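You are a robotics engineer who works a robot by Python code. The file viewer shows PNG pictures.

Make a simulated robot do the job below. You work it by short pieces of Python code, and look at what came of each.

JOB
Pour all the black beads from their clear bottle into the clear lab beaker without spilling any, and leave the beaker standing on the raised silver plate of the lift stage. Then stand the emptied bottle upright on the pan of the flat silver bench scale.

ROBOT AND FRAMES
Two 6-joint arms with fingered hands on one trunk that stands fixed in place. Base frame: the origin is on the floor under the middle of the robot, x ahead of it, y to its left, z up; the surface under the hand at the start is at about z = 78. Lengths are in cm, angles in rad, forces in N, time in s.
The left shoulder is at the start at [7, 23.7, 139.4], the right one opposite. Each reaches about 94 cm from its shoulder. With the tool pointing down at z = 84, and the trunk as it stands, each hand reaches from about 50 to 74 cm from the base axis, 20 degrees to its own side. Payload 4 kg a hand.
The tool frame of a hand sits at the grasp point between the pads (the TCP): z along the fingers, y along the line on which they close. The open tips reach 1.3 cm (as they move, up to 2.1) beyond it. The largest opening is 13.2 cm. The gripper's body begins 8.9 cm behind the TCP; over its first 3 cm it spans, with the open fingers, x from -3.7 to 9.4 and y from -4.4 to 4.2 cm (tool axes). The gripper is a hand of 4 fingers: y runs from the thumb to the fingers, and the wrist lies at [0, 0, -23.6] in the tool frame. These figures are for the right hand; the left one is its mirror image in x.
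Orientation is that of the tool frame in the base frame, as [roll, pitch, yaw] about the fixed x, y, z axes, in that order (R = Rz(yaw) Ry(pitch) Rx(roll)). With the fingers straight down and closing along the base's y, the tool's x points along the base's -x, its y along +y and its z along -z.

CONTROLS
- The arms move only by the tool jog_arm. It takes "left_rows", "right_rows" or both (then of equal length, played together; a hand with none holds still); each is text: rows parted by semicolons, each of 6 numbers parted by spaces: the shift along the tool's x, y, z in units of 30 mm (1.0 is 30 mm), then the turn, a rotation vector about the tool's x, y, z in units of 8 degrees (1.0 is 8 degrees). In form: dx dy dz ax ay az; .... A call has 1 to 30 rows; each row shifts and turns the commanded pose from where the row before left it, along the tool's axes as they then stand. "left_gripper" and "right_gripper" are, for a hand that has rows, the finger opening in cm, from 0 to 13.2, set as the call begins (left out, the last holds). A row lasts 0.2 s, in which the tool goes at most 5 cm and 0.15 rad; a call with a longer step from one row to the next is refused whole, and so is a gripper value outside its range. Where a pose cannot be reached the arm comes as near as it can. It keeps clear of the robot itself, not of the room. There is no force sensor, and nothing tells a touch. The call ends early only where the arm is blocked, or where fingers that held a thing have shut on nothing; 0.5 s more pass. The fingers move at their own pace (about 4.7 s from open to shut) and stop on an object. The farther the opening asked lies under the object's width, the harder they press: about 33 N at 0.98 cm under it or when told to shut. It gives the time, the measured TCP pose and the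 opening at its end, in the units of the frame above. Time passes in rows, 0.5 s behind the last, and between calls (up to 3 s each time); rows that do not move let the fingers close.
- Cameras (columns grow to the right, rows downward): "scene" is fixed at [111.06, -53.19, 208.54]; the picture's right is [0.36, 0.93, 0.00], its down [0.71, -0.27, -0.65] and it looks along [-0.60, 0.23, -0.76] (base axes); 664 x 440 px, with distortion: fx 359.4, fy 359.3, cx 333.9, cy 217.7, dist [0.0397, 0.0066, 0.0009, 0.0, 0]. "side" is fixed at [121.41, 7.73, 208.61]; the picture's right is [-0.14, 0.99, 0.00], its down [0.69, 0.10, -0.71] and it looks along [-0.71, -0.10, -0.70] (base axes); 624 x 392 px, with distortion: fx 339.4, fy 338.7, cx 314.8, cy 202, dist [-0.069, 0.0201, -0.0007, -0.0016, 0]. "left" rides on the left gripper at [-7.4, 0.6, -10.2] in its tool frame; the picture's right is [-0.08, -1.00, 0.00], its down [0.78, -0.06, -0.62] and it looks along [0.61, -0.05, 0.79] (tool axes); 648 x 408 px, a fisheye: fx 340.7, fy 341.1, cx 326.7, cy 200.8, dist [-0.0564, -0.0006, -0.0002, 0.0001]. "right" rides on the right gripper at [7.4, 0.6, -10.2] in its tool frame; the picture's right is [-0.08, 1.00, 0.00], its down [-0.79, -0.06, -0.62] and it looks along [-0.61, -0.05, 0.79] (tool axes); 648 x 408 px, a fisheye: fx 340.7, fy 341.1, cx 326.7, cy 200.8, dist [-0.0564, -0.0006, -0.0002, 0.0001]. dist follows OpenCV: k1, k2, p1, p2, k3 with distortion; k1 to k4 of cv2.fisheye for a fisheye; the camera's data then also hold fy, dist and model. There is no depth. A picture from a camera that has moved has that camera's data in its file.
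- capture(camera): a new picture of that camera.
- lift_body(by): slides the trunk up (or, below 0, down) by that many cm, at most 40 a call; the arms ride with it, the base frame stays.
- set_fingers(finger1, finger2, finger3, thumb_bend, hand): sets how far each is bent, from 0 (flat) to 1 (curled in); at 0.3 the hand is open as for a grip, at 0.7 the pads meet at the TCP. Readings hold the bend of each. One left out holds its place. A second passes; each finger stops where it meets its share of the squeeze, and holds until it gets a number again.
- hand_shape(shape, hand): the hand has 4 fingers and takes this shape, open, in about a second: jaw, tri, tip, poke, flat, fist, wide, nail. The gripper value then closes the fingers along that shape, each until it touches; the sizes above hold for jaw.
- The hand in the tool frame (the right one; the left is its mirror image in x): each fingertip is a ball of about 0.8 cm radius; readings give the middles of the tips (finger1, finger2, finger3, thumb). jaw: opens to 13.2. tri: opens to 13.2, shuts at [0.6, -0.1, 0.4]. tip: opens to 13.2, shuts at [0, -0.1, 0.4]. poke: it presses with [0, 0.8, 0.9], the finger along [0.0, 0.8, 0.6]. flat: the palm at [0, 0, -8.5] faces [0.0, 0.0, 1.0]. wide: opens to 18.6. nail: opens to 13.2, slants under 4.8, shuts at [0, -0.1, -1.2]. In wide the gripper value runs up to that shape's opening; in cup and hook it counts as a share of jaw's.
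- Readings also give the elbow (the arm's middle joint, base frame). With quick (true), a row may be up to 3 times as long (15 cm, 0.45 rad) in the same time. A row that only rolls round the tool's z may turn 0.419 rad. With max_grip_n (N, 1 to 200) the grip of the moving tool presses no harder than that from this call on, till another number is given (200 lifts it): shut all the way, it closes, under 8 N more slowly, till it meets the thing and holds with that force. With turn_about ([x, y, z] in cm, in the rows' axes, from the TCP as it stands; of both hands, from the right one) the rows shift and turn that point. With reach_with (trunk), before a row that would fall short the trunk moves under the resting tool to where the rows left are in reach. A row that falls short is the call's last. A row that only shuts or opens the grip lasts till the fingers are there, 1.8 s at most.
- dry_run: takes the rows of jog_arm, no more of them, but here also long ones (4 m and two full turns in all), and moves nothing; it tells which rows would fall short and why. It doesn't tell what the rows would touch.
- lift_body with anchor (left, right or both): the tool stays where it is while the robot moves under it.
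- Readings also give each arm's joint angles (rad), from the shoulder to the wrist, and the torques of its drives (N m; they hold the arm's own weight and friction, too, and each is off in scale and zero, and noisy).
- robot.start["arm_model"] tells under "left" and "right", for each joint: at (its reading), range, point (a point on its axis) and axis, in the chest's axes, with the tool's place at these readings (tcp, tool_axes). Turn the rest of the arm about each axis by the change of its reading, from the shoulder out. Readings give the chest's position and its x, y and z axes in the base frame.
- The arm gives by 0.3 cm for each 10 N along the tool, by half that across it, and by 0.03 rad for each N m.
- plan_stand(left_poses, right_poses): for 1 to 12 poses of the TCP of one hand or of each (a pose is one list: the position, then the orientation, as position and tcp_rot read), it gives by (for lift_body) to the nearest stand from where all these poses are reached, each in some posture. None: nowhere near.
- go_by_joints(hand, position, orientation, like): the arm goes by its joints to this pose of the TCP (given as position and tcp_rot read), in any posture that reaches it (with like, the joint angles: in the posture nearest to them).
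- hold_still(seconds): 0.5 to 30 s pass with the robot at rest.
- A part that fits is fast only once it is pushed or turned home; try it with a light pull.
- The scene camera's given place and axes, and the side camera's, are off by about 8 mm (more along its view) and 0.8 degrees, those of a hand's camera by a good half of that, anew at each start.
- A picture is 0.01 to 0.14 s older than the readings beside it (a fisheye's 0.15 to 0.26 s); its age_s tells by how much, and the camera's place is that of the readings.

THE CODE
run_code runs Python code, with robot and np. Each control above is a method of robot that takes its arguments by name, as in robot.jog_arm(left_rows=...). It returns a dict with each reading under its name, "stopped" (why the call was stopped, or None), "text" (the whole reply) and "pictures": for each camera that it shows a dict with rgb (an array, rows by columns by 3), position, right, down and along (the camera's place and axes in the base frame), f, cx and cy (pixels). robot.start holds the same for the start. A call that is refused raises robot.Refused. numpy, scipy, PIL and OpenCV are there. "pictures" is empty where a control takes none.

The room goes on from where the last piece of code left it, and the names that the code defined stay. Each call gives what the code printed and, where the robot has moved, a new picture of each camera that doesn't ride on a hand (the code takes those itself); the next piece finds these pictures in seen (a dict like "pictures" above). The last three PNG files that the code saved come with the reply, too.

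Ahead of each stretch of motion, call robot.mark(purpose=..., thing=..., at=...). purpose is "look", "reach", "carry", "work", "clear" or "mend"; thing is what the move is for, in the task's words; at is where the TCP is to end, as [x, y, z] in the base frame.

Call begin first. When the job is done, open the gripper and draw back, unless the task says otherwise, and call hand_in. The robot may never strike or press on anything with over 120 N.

Request:
begin()

```text
The code runs in /workdir/runs/start0.
time_s: 0.0
left_position: [42.46, 60.21, 147.61]
left_tcp_rot: [3.141, 0.0, -3.14]
left_gripper_width: 13.17
left_shape: jaw
left_bend: [0.3, 0.3, 0.3, 0.3]
left_fingertips: [[-2.26, 7.45, 0.48], [0.08, 7.5, 0.48], [2.26, 7.34, 0.48], [0.01, -7.64, 0.36]]
left_joint angles: [-0.017, 2.297, 0.0, 1.274, -0.862, 1.749, -1.794]
left_joint torques: [8.58, 16.04, 0.08, -5.39, -0.3, -0.06, -0.13]
left_elbow: [10.64, 50.35, 162.87]
right_position: [34.08, -41.84, 143.29]
right_tcp_rot: [-3.141, 0.001, -3.141]
right_gripper_width: 13.2
right_shape: jaw
right_bend: [0.3, 0.3, 0.3, 0.3]
right_fingertips: [[2.24, 7.41, 0.53], [0.01, 7.38, 0.48], [-2.27, 7.39, 0.42], [0.05, -7.53, 0.32]]
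right_joint angles: [0.375, 2.285, 0.0, 2.016, -0.782, 1.641, 1.902]
right_joint torques: [5.01, 10.95, -0.14, -5.74, 0.08, -0.03, -0.03]
right_elbow: [1.14, -50.62, 162.16]
trunk travel left (down, up): [-87.6, 6.4]
chest position: [-0.02, 0.07, 139.38]
chest axes: [[1.0, 0.0002, -0.0002], [-0.0002, 1.0, 0.0], [0.0002, 0.0, 1.0]]
at 0 s; pictures: scene, side
```

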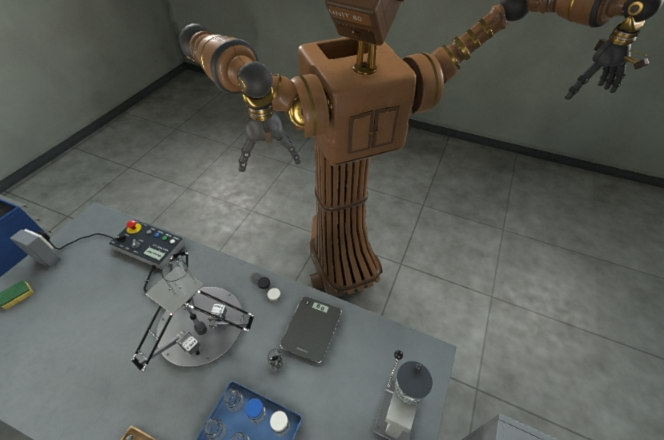

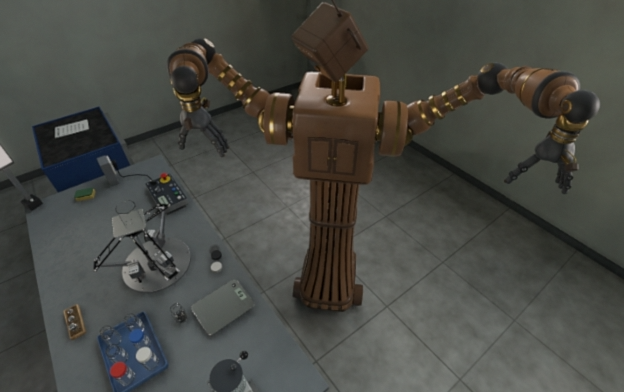

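```python
from PIL import Image
import cv2, json
print(robot.start.keys())
print(robot.start['arm_model'])
P={}
for c in ['scene','side','left','right']:
    r=robot.capture(camera=c)
    P[c]=r['pictures'][c]
    print(c,{k:v for k,v in P[c].items() if k!='rgb'})
def crop(p,box,s,name):
    im=Image.fromarray(np.asarray(p['rgb']).astype(np.uint8)).crop(box)
    im=im.resize((int(im.width*s),int(im.height*s)),Image.BICUBIC); im.save(name)
crop(P['scene'],(110,210,360,400),5,'a.png')
crop(P['side'],(70,170,270,345),6,'b.png')
crop(P['right'],(0,0,648,408),2,'c.png')
```

```text
dict_keys(['stopped', 'text', 'time_s', 'left_position', 'left_tcp_rot', 'left_gripper_width', 'left_shape', 'left_bend', 'left_fingertips', 'left_joint angles', 'left_joint torques', 'left_elbow', 'right_position', 'right_tcp_rot', 'right_gripper_width', 'right_shape', 'right_bend', 'right_fingertips', 'right_joint angles', 'right_joint torques', 'right_elbow', 'trunk travel left (down, up)', 'chest position', 'chest axes', 'pictures', 'arm_model'])
{'left': {'at': [-0.01676, 2.29668, 0.0, 1.27496, -0.86307, 1.74917, -1.79437], 'range': [[-1.15192, 2.96706], [-0.40143, 2.56563], [0.0, 0.0], [0.03491, 2.51327], [-2.86234, 2.86234], [-2.00713, 2.00713], [-3.00197, 3.00197]], 'point': [[6.97, 16.37, 0.03], [6.97, 23.67, 0.03], [7.08, 31.71, 7.16], [10.49, 50.47, 23.76], [20.1, 55.09, 27.7], [42.39, 60.16, 31.83], [42.39, 60.16, 26.33]], 'axis': [[0.0, -1.0, 0.0], [0.9999, 0.0, -0.0165], [0.0, 0.0, 0.0], [-0.0123, 0.6638, -0.7478], [-0.9596, -0.2181, -0.1777], [-0.2216, 0.9751, -0.0002], [-0.0003, 0.0001, 1.0]], 'slides': [False, False, False, False, False, False, False], 'tcp': [42.39, 60.16, 8.2], 'tool_axes': [[-1.0, 0.0001, -0.0003], [0.0001, 1.0, -0.0001], [0.0003, -0.0001, -1.0]]}, 'right': {'at':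 [0.37594, 2.28411, 0.0, 2.01533, -0.78243, 1.64061, 1.90258], 'range': [[-1.15192, 2.96706], [-0.40143, 2.56563], [0.0, 0.0], [0.03491, 2.51327], [-2.86234, 2.86234], [-2.00713, 2.00713], [-3.00197, 3.00197]], 'point': [[6.97, -16.38, 0.03], [6.97, -23.68, 0.03], [4.38, -31.81, 6.57], [1.26, -50.78, 22.99], [12.14, -49.36, 25.96], [34.05, -41.8, 27.59], [34.05, -41.8, 22.09]], 'axis': [[0.0, -1.0, 0.0], [-0.9301, 0.0, -0.3674], [0.0, 0.0, 0.0], [-0.2778, 0.6543, 0.7033], [0.9431, 0.3252, 0.07], [-0.326, 0.9454, 0.0], [0.0002, 0.0, -1.0]], 'slides': [False, False, False, False, False, False, False], 'tcp': [34.05, -41.8, 3.95], 'tool_axes': [[-1.0, -0.0002, -0.0002], [-0.0002, 1.0, 0.0], [0.0002, 0.0, -1.0]]}}
scene {'position': array([111.06, -53.19, 208.54]), 'right': array([0.3579, 0.9338, 0.    ]), 'down': array([ 0.7132, -0.2734, -0.6455]), 'along': array([-0.6027,  0.231 , -0.7638]), 'f': 359.4, 'cx': 333.9, 'cy': 217.7, 'fy': 359.3, 'dist': array([0.0397, 0.0066, 0.0009, 0.    , 0.    ]), 'model': 'radial', 'age_s': 0.047}
side {'position': array([121.41,   7.73, 208.61]), 'right': array([-0.1429,  0.9897,  0.    ]), 'down': array([ 0.6945,  0.1003, -0.7124]), 'along': array([-0.7051, -0.1018, -0.7017]), 'f': 339.4, 'cx': 314.8, 'cy': 202.0, 'fy': 338.7, 'dist': array([-0.069 ,  0.0201, -0.0007, -0.0016,  0.    ]), 'model': 'radial', 'age_s': 0.024}
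left {'position': array([ 49.96,  60.69, 157.87]), 'right': array([ 7.640e-02, -9.971e-01,  8.000e-04]), 'down': array([-0.7857, -0.0597,  0.6158]), 'along': array([-0.6139, -0.0477, -0.7879]), 'f': 340.7, 'cx': 326.7, 'cy': 200.8, 'fy': 341.1, 'dist': array([-0.0564, -0.0006, -0.0002,  0.0001]), 'model': 'fisheye', 'age_s': 0.19}
right {'position': array([ 26.86, -41.25, 153.4 ]), 'right': array([7.72e-02, 9.97e-01, 4.00e-04]), 'down': array([ 0.7852, -0.061 ,  0.6162]), 'along': array([ 0.6143, -0.0473, -0.7876]), 'f': 340.7, 'cx': 326.7, 'cy': 200.8, 'fy': 341.1, 'dist': array([-0.0564, -0.0006, -0.0002,  0.0001]), 'model': 'fisheye', 'age_s': 0.21}
at 0 s; pictures: a.png, b.png, c.png
```

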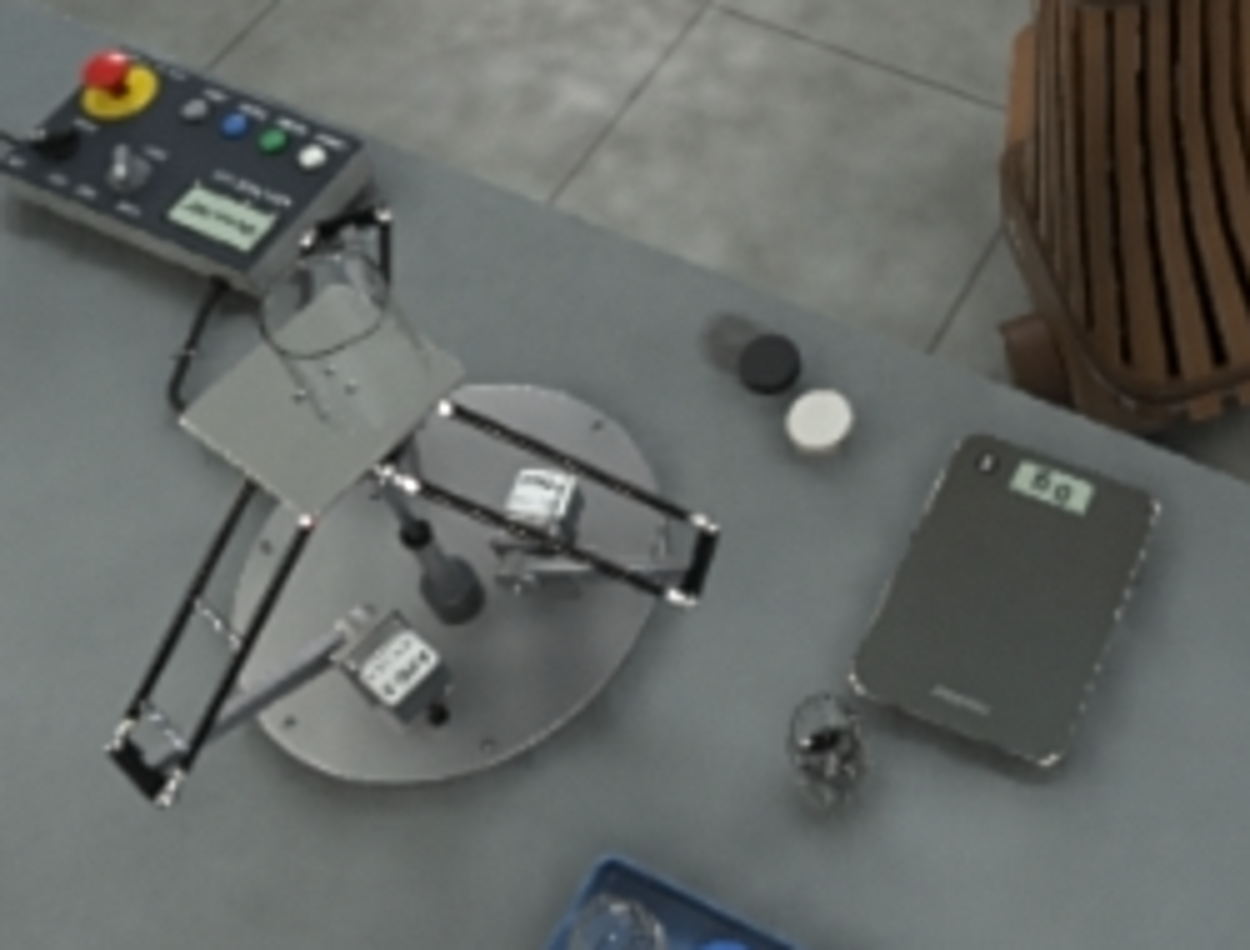

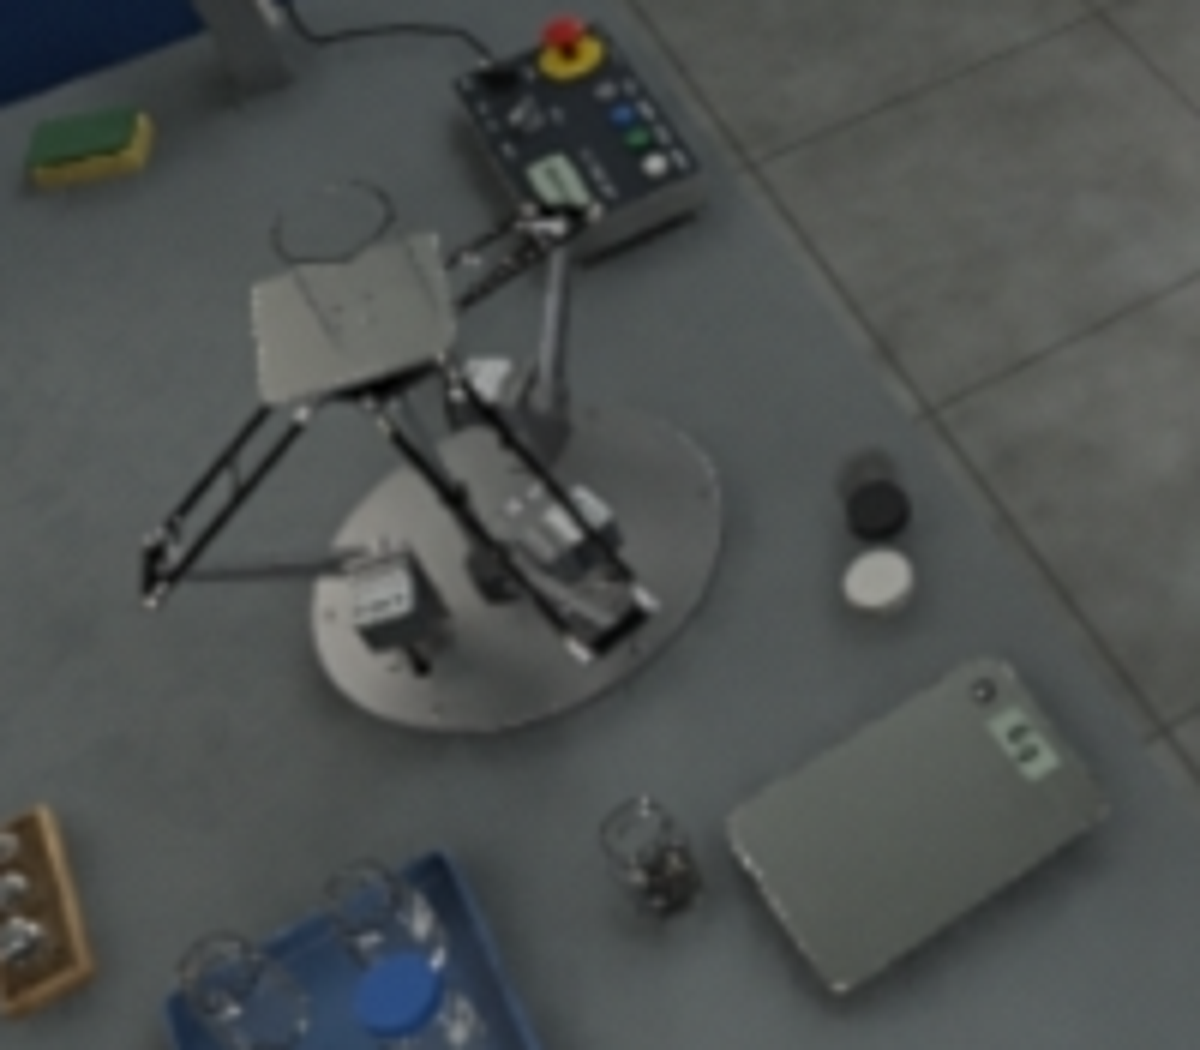

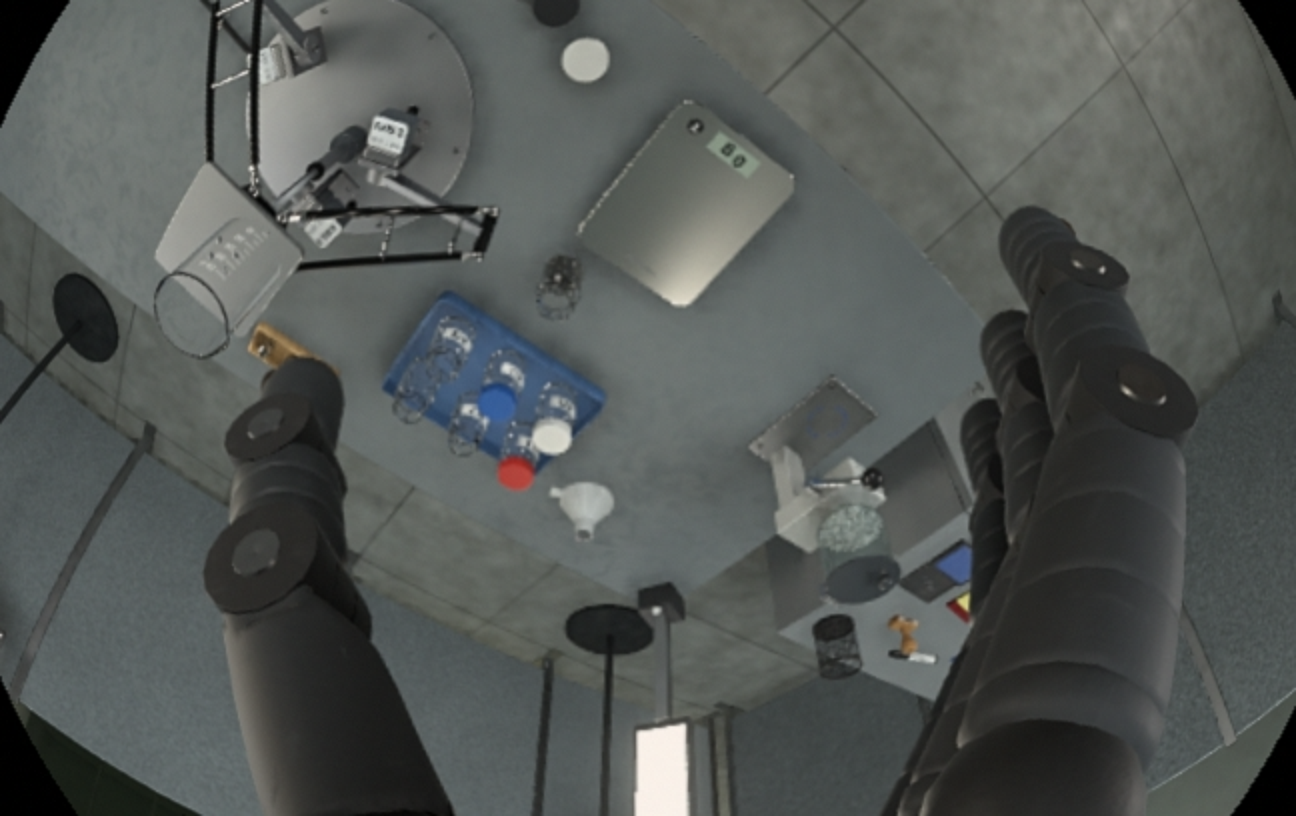

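```python
def avg(c,n=6):
    L=[]
    for i in range(n):
        p=robot.capture(camera=c)['pictures'][c]; L.append(np.asarray(p['rgb']).astype(float))
    p=dict(p); p['rgb']=np.mean(L,0); 
    print(c,'std',np.std(L,0).mean())
    return p
for c in ['scene','side','right']: P[c]=avg(c)
def crop(p,box,s,name=None,gain=1.0):
    im=Image.fromarray(np.clip(np.asarray(p['rgb'])*gain,0,255).astype(np.uint8)).crop(box)
    im=im.resize((int(im.width*s),int(im.height*s)),Image.BICUBIC)
    if name: im.save(name)
    return im
def cat(ims,name):
    W=sum(i.width for i in ims);H=max(i.height for i in ims)
    o=Image.new('RGB',(W,H));x=0
    for i in ims:o.paste(i,(x,0));x+=i.width
    o.save(name)
cat([crop(P['scene'],(255,335,295,380),12,gain=1.4),crop(P['side'],(160,290,200,335),12,gain=1.8),crop(P['right'],(260,120,300,165),12,gain=1.4)],'a.png')
cat([crop(P['scene'],(245,265,285,310),12,gain=1.4),crop(P['side'],(195,235,235,280),12,gain=1.8),crop(P['right'],(260,0,310,45),12,gain=1.4)],'b.png')
crop(P['right'],(180,130,320,280),8,'c.png',gain=1.3)
```

```text
scene std 0.6873608557153568
side std 0.6629728807867755
right std 5.164997115876257
at 0 s; pictures: a.png, b.png, c.png
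```

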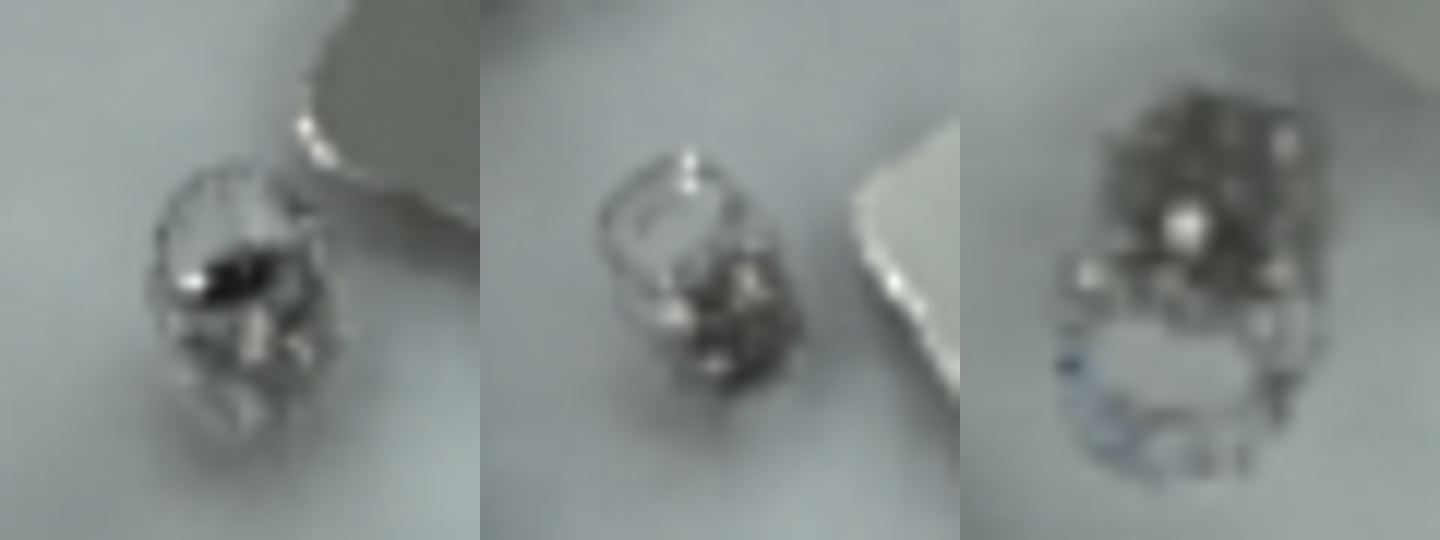

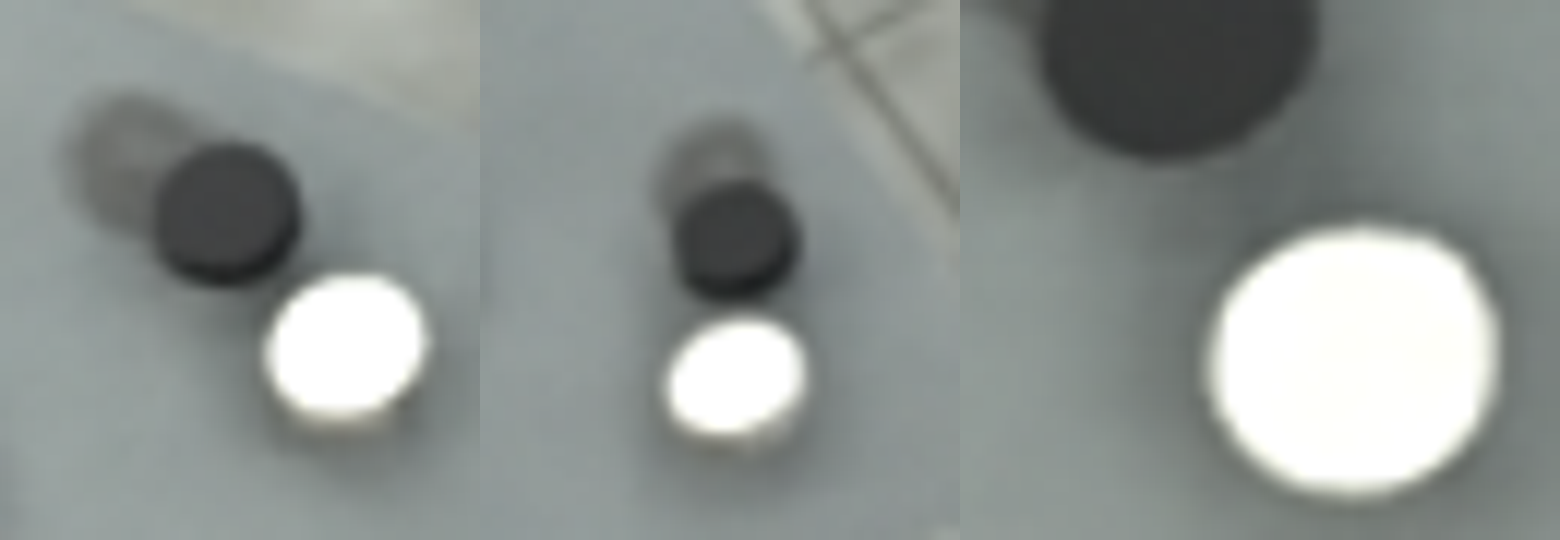

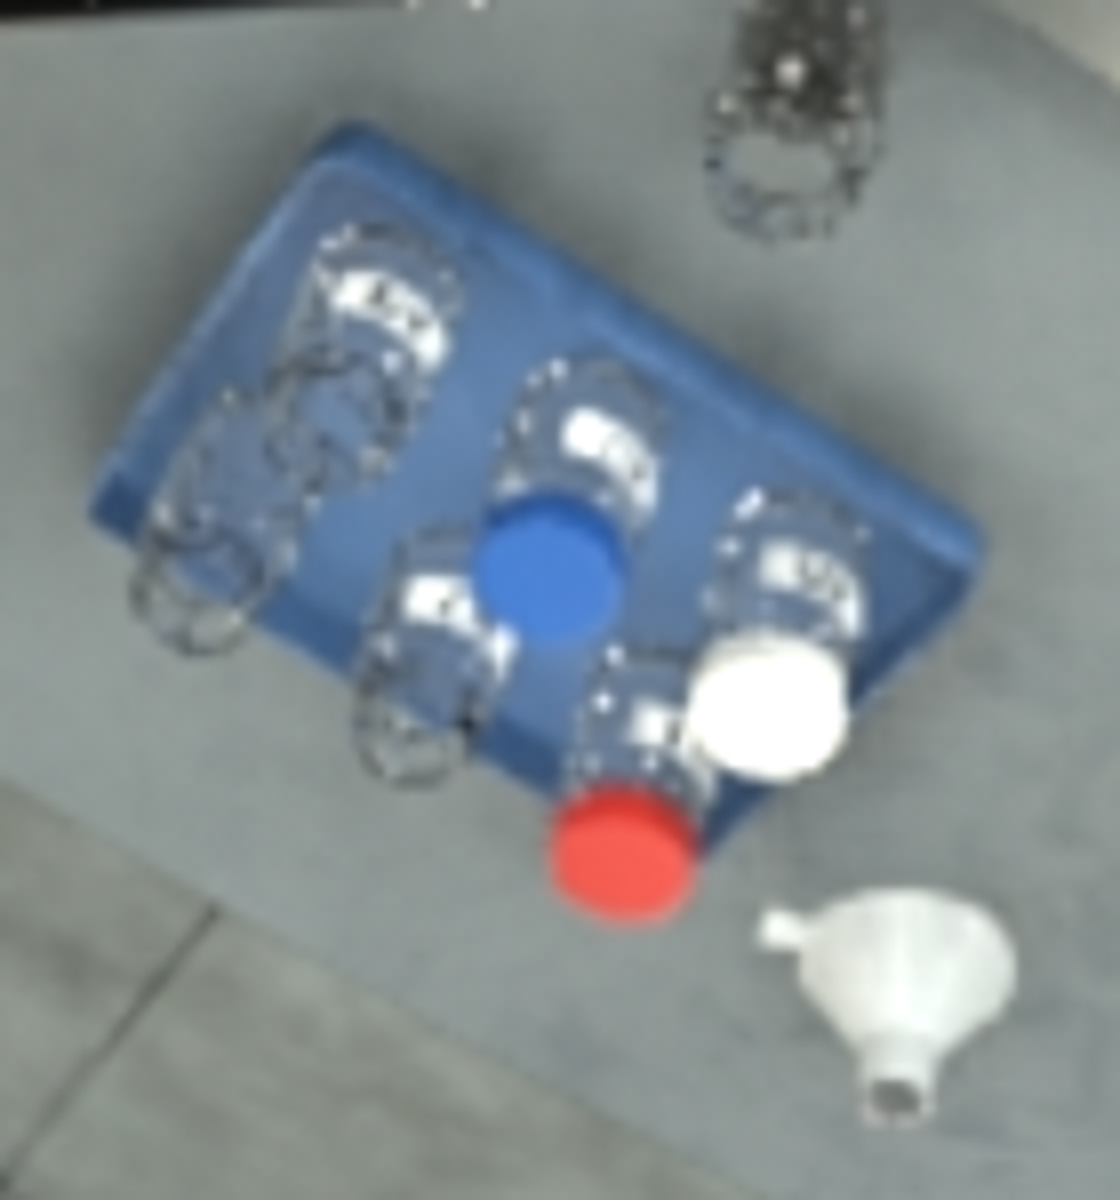

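```python
def Kmat(p): return np.array([[p['f'],0,p['cx']],[0,p['fy'],p['cy']],[0,0,1.]])
def Rcam(p):
    R=np.stack([p['right'],p['down'],p['along']],1).astype(float)
    U,_,V=np.linalg.svd(R); return U@V
def ray(p,uv):
    uv=np.array(uv,float).reshape(-1,1,2)
    if p['model']=='fisheye': n=cv2.fisheye.undistortPoints(uv,Kmat(p),np.array(p['dist'],float))
    else: n=cv2.undistortPoints(uv,Kmat(p),np.array(p['dist'],float))
    n=n.reshape(-1,2); d=np.c_[n,np.ones(len(n))]@Rcam(p).T
    d/=np.linalg.norm(d,axis=1)[:,None]
    return d if len(d)>1 else d[0]
def proj(p,X):
    X=np.array(X,float).reshape(-1,3); c=(X-p['position'])@Rcam(p)
    if p['model']=='fisheye':
        r=np.hypot(c[:,0],c[:,1]); th=np.arctan2(r,c[:,2]); k=p['dist']
        td=th*(1+k[0]*th**2+k[1]*th**4+k[2]*th**6+k[3]*th**8)
        u=np.c_[p['f']*td*c[:,0]/np.maximum(r,1e-9)+p['cx'],p['fy']*td*c[:,1]/np.maximum(r,1e-9)+p['cy']]
    else: u=cv2.projectPoints(c.reshape(-1,1,3),np.zeros(3),np.zeros(3),Kmat(p),np.array(p['dist'],float))[0].reshape(-1,2)
    return u if len(u)>1 else u[0]
def onz(p,uv,z):
    d=ray(p,uv); return p['position']+d*(z-p['position'][2])/d[2]
def tri(obs):
    A=np.zeros((3,3));b=np.zeros(3)
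    for p,uv in obs:
        d=ray(p,uv);M=np.eye(3)-np.outer(d,d);A+=M;b+=M@p['position']
    X=np.linalg.solve(A,b)
    return X.round(2),[ (proj(p,X)-uv).round(1).tolist() for p,uv in obs]
def un(box,s,uv): return np.array([box[0]+(uv[0]+.5)/s-.5,box[1]+(uv[1]+.5)/s-.5])
crop(P['scene'],(135,245,215,325),14,'a.png',gain=1.4)
crop(P['side'],(100,185,170,255),16,'b.png',gain=1.8)
crop(P['right'],(65,70,175,190),9,'c.png',gain=1.3)
```

```text
at 0 s; pictures: a.png, b.png, c.png
```

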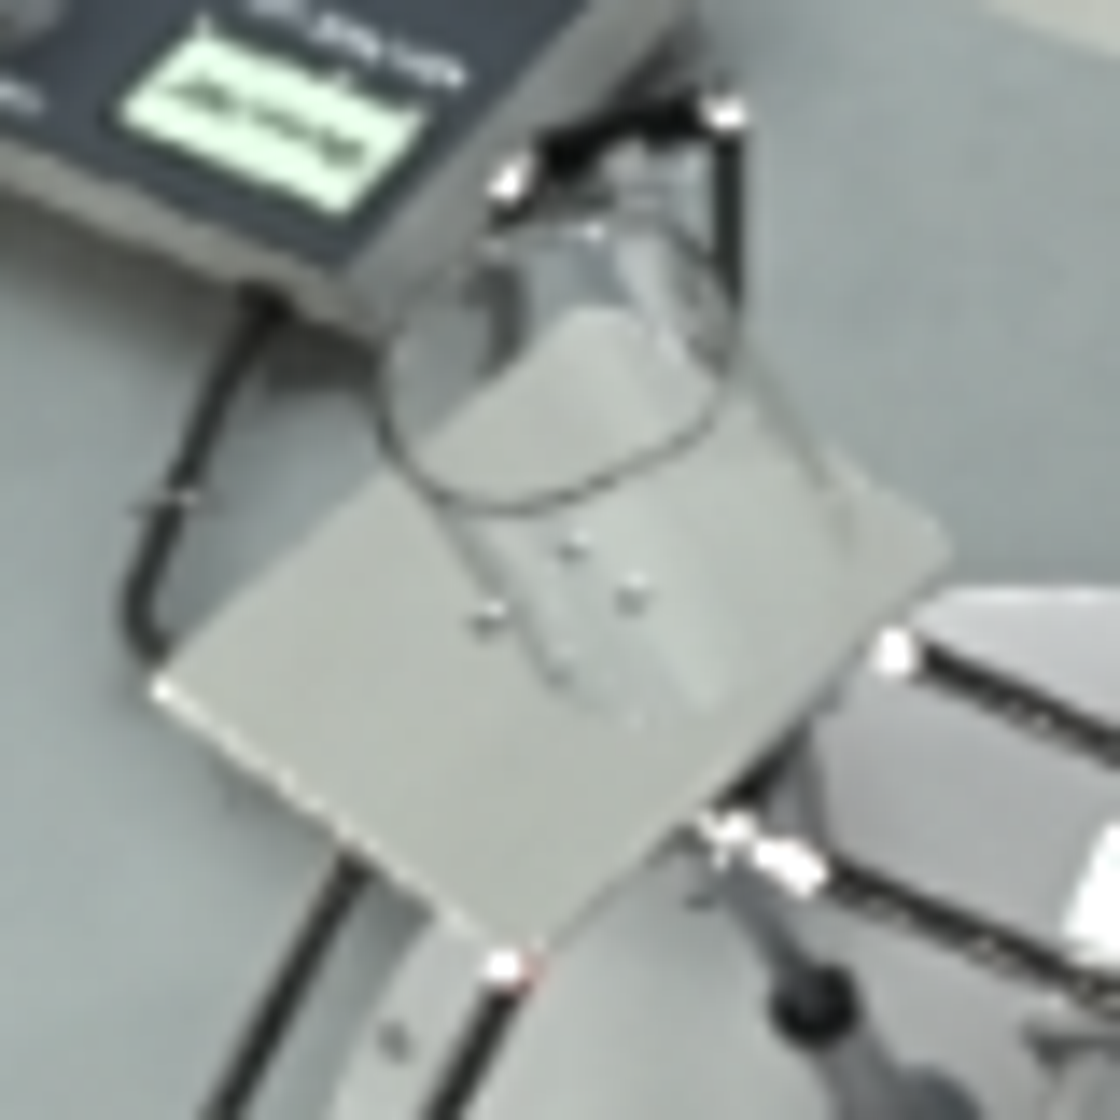

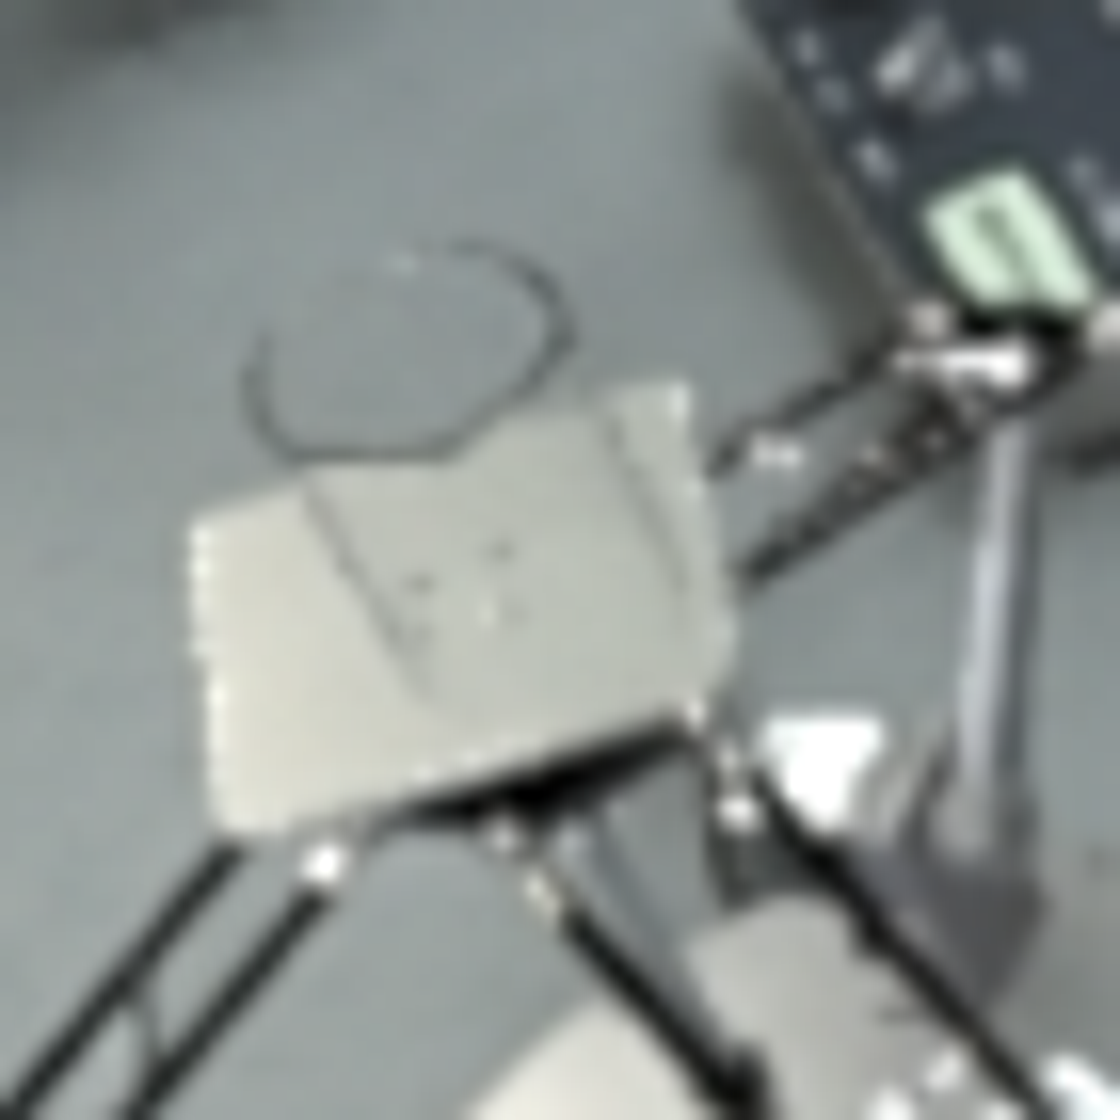

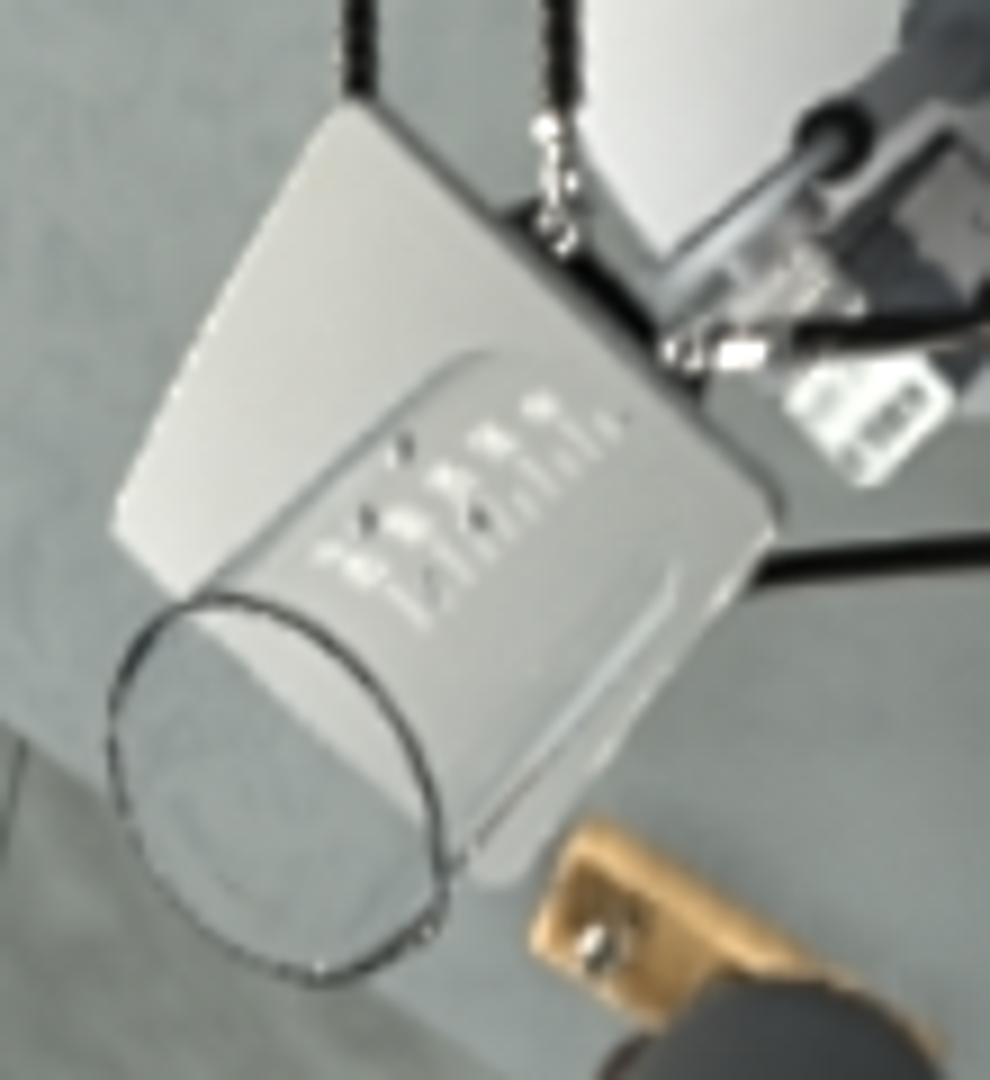

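```python
S,D,Rr=P['scene'],P['side'],P['right']
bs=((135,245),14);bd=((100,185),16);br=((65,70),9)
obs={}
def add(n,s=None,d=None,r=None):
    o=[]
    if s is not None:o.append((S,s))
    if d is not None:o.append((D,d))
    if r is not None:o.append((Rr,r))
    obs[n]=(s,d,r); print(n,*tri(o))
add('A',un(*bs,(152,690)),un(*bd,(190,520)),un(*br,(110,532)))
add('B',un(*bs,(595,295)),un(*bd,(690,378)),un(*br,(348,95)))
add('C',un(*bs,(962,550)),un(*bd,(742,670)),un(*br,(783,522)))
add('Dd',un(*bs,(520,978)),un(*bd,(220,845)),un(*br,(497,895)))
add('rim',un(*bs,(560,365)),un(*bd,(408,355)),un(*br,(275,788)))
a=((110,210),5);b=((70,170),6);c=((0,0),2)
add('white',un((245,265),12,(347,347)),un((195,235),12,(737-480,376)),un((260,0),12,(1353-960,360)))
add('black',un((245,265),12,(228,205)),un((195,235),12,(735-480,232)))
add('scbtn',un(*a,(986,463)),un(*b,(984,690)),un(*c,(696,126)))
add('scdisp',un(*a,(1052,487)),un(*b,(1025,743)),un(*c,(734,156)))
add('sc1',un(*a,(968,428)),un(*b,(992,650)),un(*c,(688,96)))
add('sc2',un(*a,(1166,497)),un(*b,(1115,812)),un(*c,(799,180)))
add('sc3',un(*a,(1053,772)),un(*b,(838,998)),un(*c,(682,311)))
add('sc4',un(*a,(845,685)),un(*b,(722,825)),un(*c,(576,233)))
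add('mouth',un((255,335),12,(230,235)),un((160,290),12,(668-480,218)),un((260,120),12,(1172-960,395)))
add('blue',(254.5,407.5),un(*b,(398,993)),un((180,130),8,(550,575)))
add('whitecap',(279,420),(143.5,354),un((180,130),8,(770,715)))
add('elbow1a',un(*a,(705,522)),un(*b,(645,600)),un(*c,(493,212)))
add('elbow1b',un(*a,(680,597)),un(*b,(580,652)),un(*c,(478,257)))
for p,uv in [(S,un((255,335),12,(255,365))),(D,un((160,290),12,(735-480,335))),(Rr,un((260,120),12,(1220-960,175)))]: print(onz(p,uv,78))
```

```text
A [ 41.47 -87.23 109.46] [[0.4, 2.4], [0.9, -1.4], [-0.8, 0.3]]
B [ 34.43 -77.43 109.13] [[1.1, 2.4], [0.2, -1.6], [-0.9, -0.3]]
C [ 44.34 -70.44 109.59] [[1.2, 1.9], [0.4, -1.2], [-1.8, -0.0]]
Dd [ 51.19 -80.48 109.36] [[0.6, 2.5], [1.0, -1.6], [-1.1, 0.3]]
rim [ 43.36 -75.97 118.89] [[0.7, 2.3], [0.8, -1.3], [-1.4, 0.4]]
white [ 37.76 -50.27  78.25] [[1.7, 1.7], [0.8, -1.6], [-3.2, 0.2]]
black [ 30.57 -53.24  77.51] [[0.3, 2.1], [0.5, -1.7]]
scbtn [ 46.51 -38.89  78.96] [[2.2, 1.5], [0.8, -1.8], [-3.7, 0.1]]
scdisp [ 50.31 -34.71  78.98] [[2.3, 1.6], [0.6, -2.0], [-3.3, -0.2]]
sc1 [ 42.97 -39.41  78.72] [[1.8, 1.6], [0.8, -1.8], [-3.1, 0.2]]
sc2 [ 53.98 -26.9   78.14] [[1.7, 2.1], [1.1, -2.5], [-2.8, 0.3]]
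sc3 [ 70.5  -41.66  78.77] [[2.9, 2.0], [0.1, -2.2], [-2.5, -0.7]]
sc4 [ 59.22 -53.97  77.99] [[1.9, 2.6], [1.6, -2.3], [-3.3, 0.5]]
mouth [ 64.36 -56.06  86.21] [[2.1, 2.7], [1.0, -2.3], [-2.5, -0.0]]
blue [ 77.69 -65.67  86.57] [[1.5, 2.9], [1.5, -2.1], [-1.8, 0.2]]
whitecap [ 83.76 -59.47  86.75] [[2.1, 3.3], [1.3, -2.6], [-1.8, -0.1]]
elbow1a [ 50.19 -59.86  91.27] [[2.1, 2.5], [1.2, -2.0], [-3.8, 0.4]]
elbow1b [ 54.93 -62.46  91.34] [[2.5, 2.6], [1.3, -2.0], [-4.0, 0.4]]
[ 63.93424513 -56.97324597  78.        ]
[ 65.42064158 -56.14821366  78.        ]
[ 63.85420494 -55.42270784  78.        ]
at 0 s; pictures: none, as the robot has not moved
```

```python
from scipy.spatial.transform import Rotation as Ro, Slerp
from scipy.optimize import least_squares
np.set_printoptions(precision=2,suppress=True,linewidth=160)
AM=robot.start['arm_model']['right']
at=np.array(AM['at']);rng=np.array(AM['range']);pts=np.array(AM['point']);axs=np.array(AM['axis'])
act=[0,1,3,4,5,6]
def fk(q,ch=139.38,full=False):
    R=np.eye(3);t=np.zeros(3);J=[]
    for i in range(7):
        J.append(R@pts[i]+t)
        if i==2: continue
        Ri=Ro.from_rotvec(axs[i]/np.linalg.norm(axs[i])*(q[i]-at[i])).as_matrix()
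        t=t+R@(pts[i]-Ri@pts[i]);R=R@Ri
    o=np.array([0,0,ch])
    p=R@np.array(AM['tcp'])+t+o; T=R@np.array(AM['tool_axes']).T
    return (p,T,np.array(J)+o) if full else (p,T)
def ik(p,T,q0,ch=139.38):
    def f(x):
        q=np.zeros(7);q[act]=x;pp,TT=fk(q,ch)
        return np.r_[pp-p,20*Ro.from_matrix(TT.T@T).as_rotvec()]
    x0=np.clip(np.array(q0)[act],rng[act,0]+1e-3,rng[act,1]-1e-3)
    s=least_squares(f,x0,bounds=(rng[act,0],rng[act,1]))
    q=np.zeros(7);q[act]=s.x;return q,np.linalg.norm(s.fun)
def side(h,al):
    h=np.radians(h);al=np.radians(al)
    z=np.array([np.cos(h)*np.cos(al),np.sin(h)*np.cos(al),-np.sin(al)])
    x=np.array([np.cos(h)*np.sin(al),np.sin(h)*np.sin(al),np.cos(al)])
    return np.stack([x,np.cross(z,x),z],1)
def allik(p,T,ch,n=25):
    rs=np.random.RandomState(0);out=[]
    for i in range(n):
        q,e=ik(p,T,rs.uniform(rng[:,0],rng[:,1]),ch)
        if e<0.05 and not any(np.abs(q-o).max()<0.05 for o in out): out.append(q)
    return out
q0=np.array(robot.start['right_joint angles'])
print(fk(q0)); print(Ro.from_euler('xyz',robot.start['right_tcp_rot']).as_matrix())
for ch in [139.4,125,110]:
  for nm,p,T in [('grasp',[64.3,-56,82.5],side(-45,25)),('scale',[57,-41,84.5],side(-35,25))]:
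    for q in allik(np.array(p),T,ch): print(ch,nm,q,'elbow',fk(q,ch,True)[2][3],'wrist',fk(q,ch,True)[2][5])
```

```text
(array([ 34.02, -41.79, 143.3 ]), array([[-1., -0., -0.],
       [-0.,  1., -0.],
       [ 0., -0., -1.]]))
[[-1. -0.  0.]
 [-0.  1. -0.]
 [-0. -0. -1.]]
139.4 grasp [ 0.26  0.3   0.    0.93  2.14  0.56 -0.03] elbow [ 18.86 -34.15 107.13] wrist [ 49.15 -40.85  92.49]
139.4 scale [-0.1   0.12  0.    1.49  2.19  0.62 -0.31] elbow [  6.41 -28.02 103.72] wrist [ 39.45 -28.71  94.49]
139.4 scale [-0.1   0.12  0.    1.49 -0.95 -0.62  2.83] elbow [  6.41 -28.01 103.72] wrist [ 39.45 -28.71  94.49]
125 grasp [ 0.15  0.42  0.    1.48  2.63  0.88 -0.5 ] elbow [ 14.94 -38.29  93.14] wrist [ 49.15 -40.85  92.49]
125 grasp [ 0.15  0.42  0.    1.48 -0.51 -0.88  2.64] elbow [ 14.94 -38.28  93.13] wrist [ 49.15 -40.85  92.49]
125 scale [-0.13  0.19  0.    1.94  2.55  0.94 -0.71] elbow [  5.52 -30.48  89.73] wrist [ 39.45 -28.71  94.49]
125 scale [-0.13  0.19  0.    1.94 -0.59 -0.94  2.43] elbow [  5.52 -30.46  89.73] wrist [ 39.45 -28.71  94.49]
110 grasp [ 0.23  0.57  0.    1.79 -0.25 -1.22  2.46] elbow [ 16.76 -43.14  81.4 ] wrist [ 49.15 -40.85  92.49]
110 grasp [-1.01  2.57  0.    1.79  0.45 -0.99 -1.99] elbow [ 34.13 -43.2  123.28] wrist [ 49.12 -40.89  92.5 ]
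110 scale [ 0.03  0.3   0.    2.23  2.76  1.35 -0.92] elbow [ 11.15 -34.13  75.86] wrist [ 39.45 -28.71  94.49]
110 scale [ 0.03  0.3   0.    2.23 -0.39 -1.35  2.22] elbow [ 11.15 -34.1   75.85] wrist [ 39.45 -28.71  94.49]
at 0 s; pictures: none, as the robot has not moved
```

```python
names=list(obs)
def adj(p,x):
    q=dict(p);R=Ro.from_rotvec(x[3:]).as_matrix()@Rcam(p)
    q['position']=p['position']+x[:3];q['right'],q['down'],q['along']=R.T;return q
X0=np.array([tri([(p,u) for p,u in zip((S,D,Rr),obs[n]) if u is not None])[0] for n in names])
def f(x):
    cams=[adj(p,x[6*i:6*i+6]) for i,p in enumerate((S,D,Rr))];X=x[18:].reshape(-1,3);r=[]
    for j,n in enumerate(names):
        for p,u in zip(cams,obs[n]):
            if u is not None:r+=list((proj(p,X[j])-u)/0.4)
    for i,(a,b) in enumerate([(.55,.5),(.55,.5),(.3,.28)]):
        r+=list(x[6*i:6*i+3]/a)+list(x[6*i+3:6*i+6]/np.radians(b))
    return np.array(r)
s=least_squares(f,np.r_[np.zeros(18),X0.ravel()],loss='soft_l1')
print(s.cost,[ (s.x[6*i:6*i+3],np.degrees(s.x[6*i+3:6*i+6])) for i in range(3)])
for n,X in zip(names,s.x[18:].reshape(-1,3)):print(n,X)
S2,D2,R2=[adj(p,s.x[6*i:6*i+6]) for i,p in enumerate((S,D,Rr))]
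for z in (77.5,78.5,79.5):
  print([onz(p,uv,z) for p,uv in [(S2,un((255,335),12,(255,365))),(D2,un((160,290),12,(735-480,335))),(R2,un((260,120),12,(1220-960,175)))]])
print('tray',[onz(R2,un((180,130),8,u),82) for u in [(355,120),(985,540)]])
print('rim',[onz(R2,un(*br,u),119) for u in [(110,740),(230,597),(400,740),(445,890),(330,985),(170,900)]])
for h in (-35,-45,-55,-65,-75):
    hr=np.radians(h);rt=np.array([np.sin(hr),-np.cos(hr),0])
    for al,ph in [(20,0),(10,90),(0,150)]:
        T=side(h,al)@Ro.from_euler('z',-ph,degrees=True).as_matrix();p=np.array([43.4,-76,124])+rt*5
        print(h,al,ph,allik(p,T,139.38,12))
```

```text
23.0660579637337 [(array([0.27, 0.25, 0.73]), array([ 0.29, -0.13, -0.31])), (array([-0.36, -0.07, -0.21]), array([ 0.12,  0.48, -0.25])), (array([ 0.02, -0.05, -0.07]), array([-0.01,  0.03,  0.01]))]
A [ 41.16 -86.06 110.3 ]
B [ 34.32 -76.31 110.26]
C [ 44.03 -69.53 110.43]
Dd [ 50.75 -79.51 110.06]
rim [ 43.   -74.97 119.56]
white [ 37.59 -49.47  79.4 ]
black [ 31.01 -51.8   79.51]
scbtn [ 46.26 -38.18  79.87]
scdisp [ 50.06 -34.08  79.84]
sc1 [ 42.74 -38.76  79.66]
sc2 [ 53.65 -26.39  78.79]
sc3 [ 70.14 -41.11  79.61]
sc4 [ 58.78 -53.14  78.79]
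mouth [ 63.91 -55.34  86.99]
blue [ 77.14 -64.96  87.17]
whitecap [ 83.21 -58.82  87.34]
elbow1a [ 49.83 -58.93  92.15]
elbow1b [ 54.54 -61.51  92.15]
[array([ 64.07, -55.83,  77.5 ]), array([ 63.41, -56.01,  77.5 ]), array([ 64.04, -55.55,  77.5 ])]
[array([ 64.43, -55.81,  78.5 ]), array([ 63.85, -55.52,  78.5 ]), array([ 63.55, -55.36,  78.5 ])]
[array([ 64.79, -55.79,  79.5 ]), array([ 64.3 , -55.03,  79.5 ]), array([ 63.06, -55.17,  79.5 ])]
tray [array([ 63.06, -69.38,  82.  ]), array([ 80.73, -51.8 ,  82.  ])]
rim [array([ 41.79, -78.97, 119.  ]), array([ 39.87, -74.84, 119.  ]), array([ 42.86, -72.37, 119.  ]), array([ 45.58, -72.7 , 119.  ]), array([ 47.  , -76.18, 119.  ]), array([ 44.92, -79.16, 119.  ])]
-35 20 0 []
-35 10 90 []
-35 0 150 []
-45 20 0 []
-45 10 90 []
-45 0 150 []
-55 20 0 []
-55 10 90 []
-55 0 150 []
-65 20 0 []
-65 10 90 []
-65 0 150 []
-75 20 0 []
-75 10 90 []
-75 0 150 []
at 0 s; pictures: none, as the robot has not moved
```

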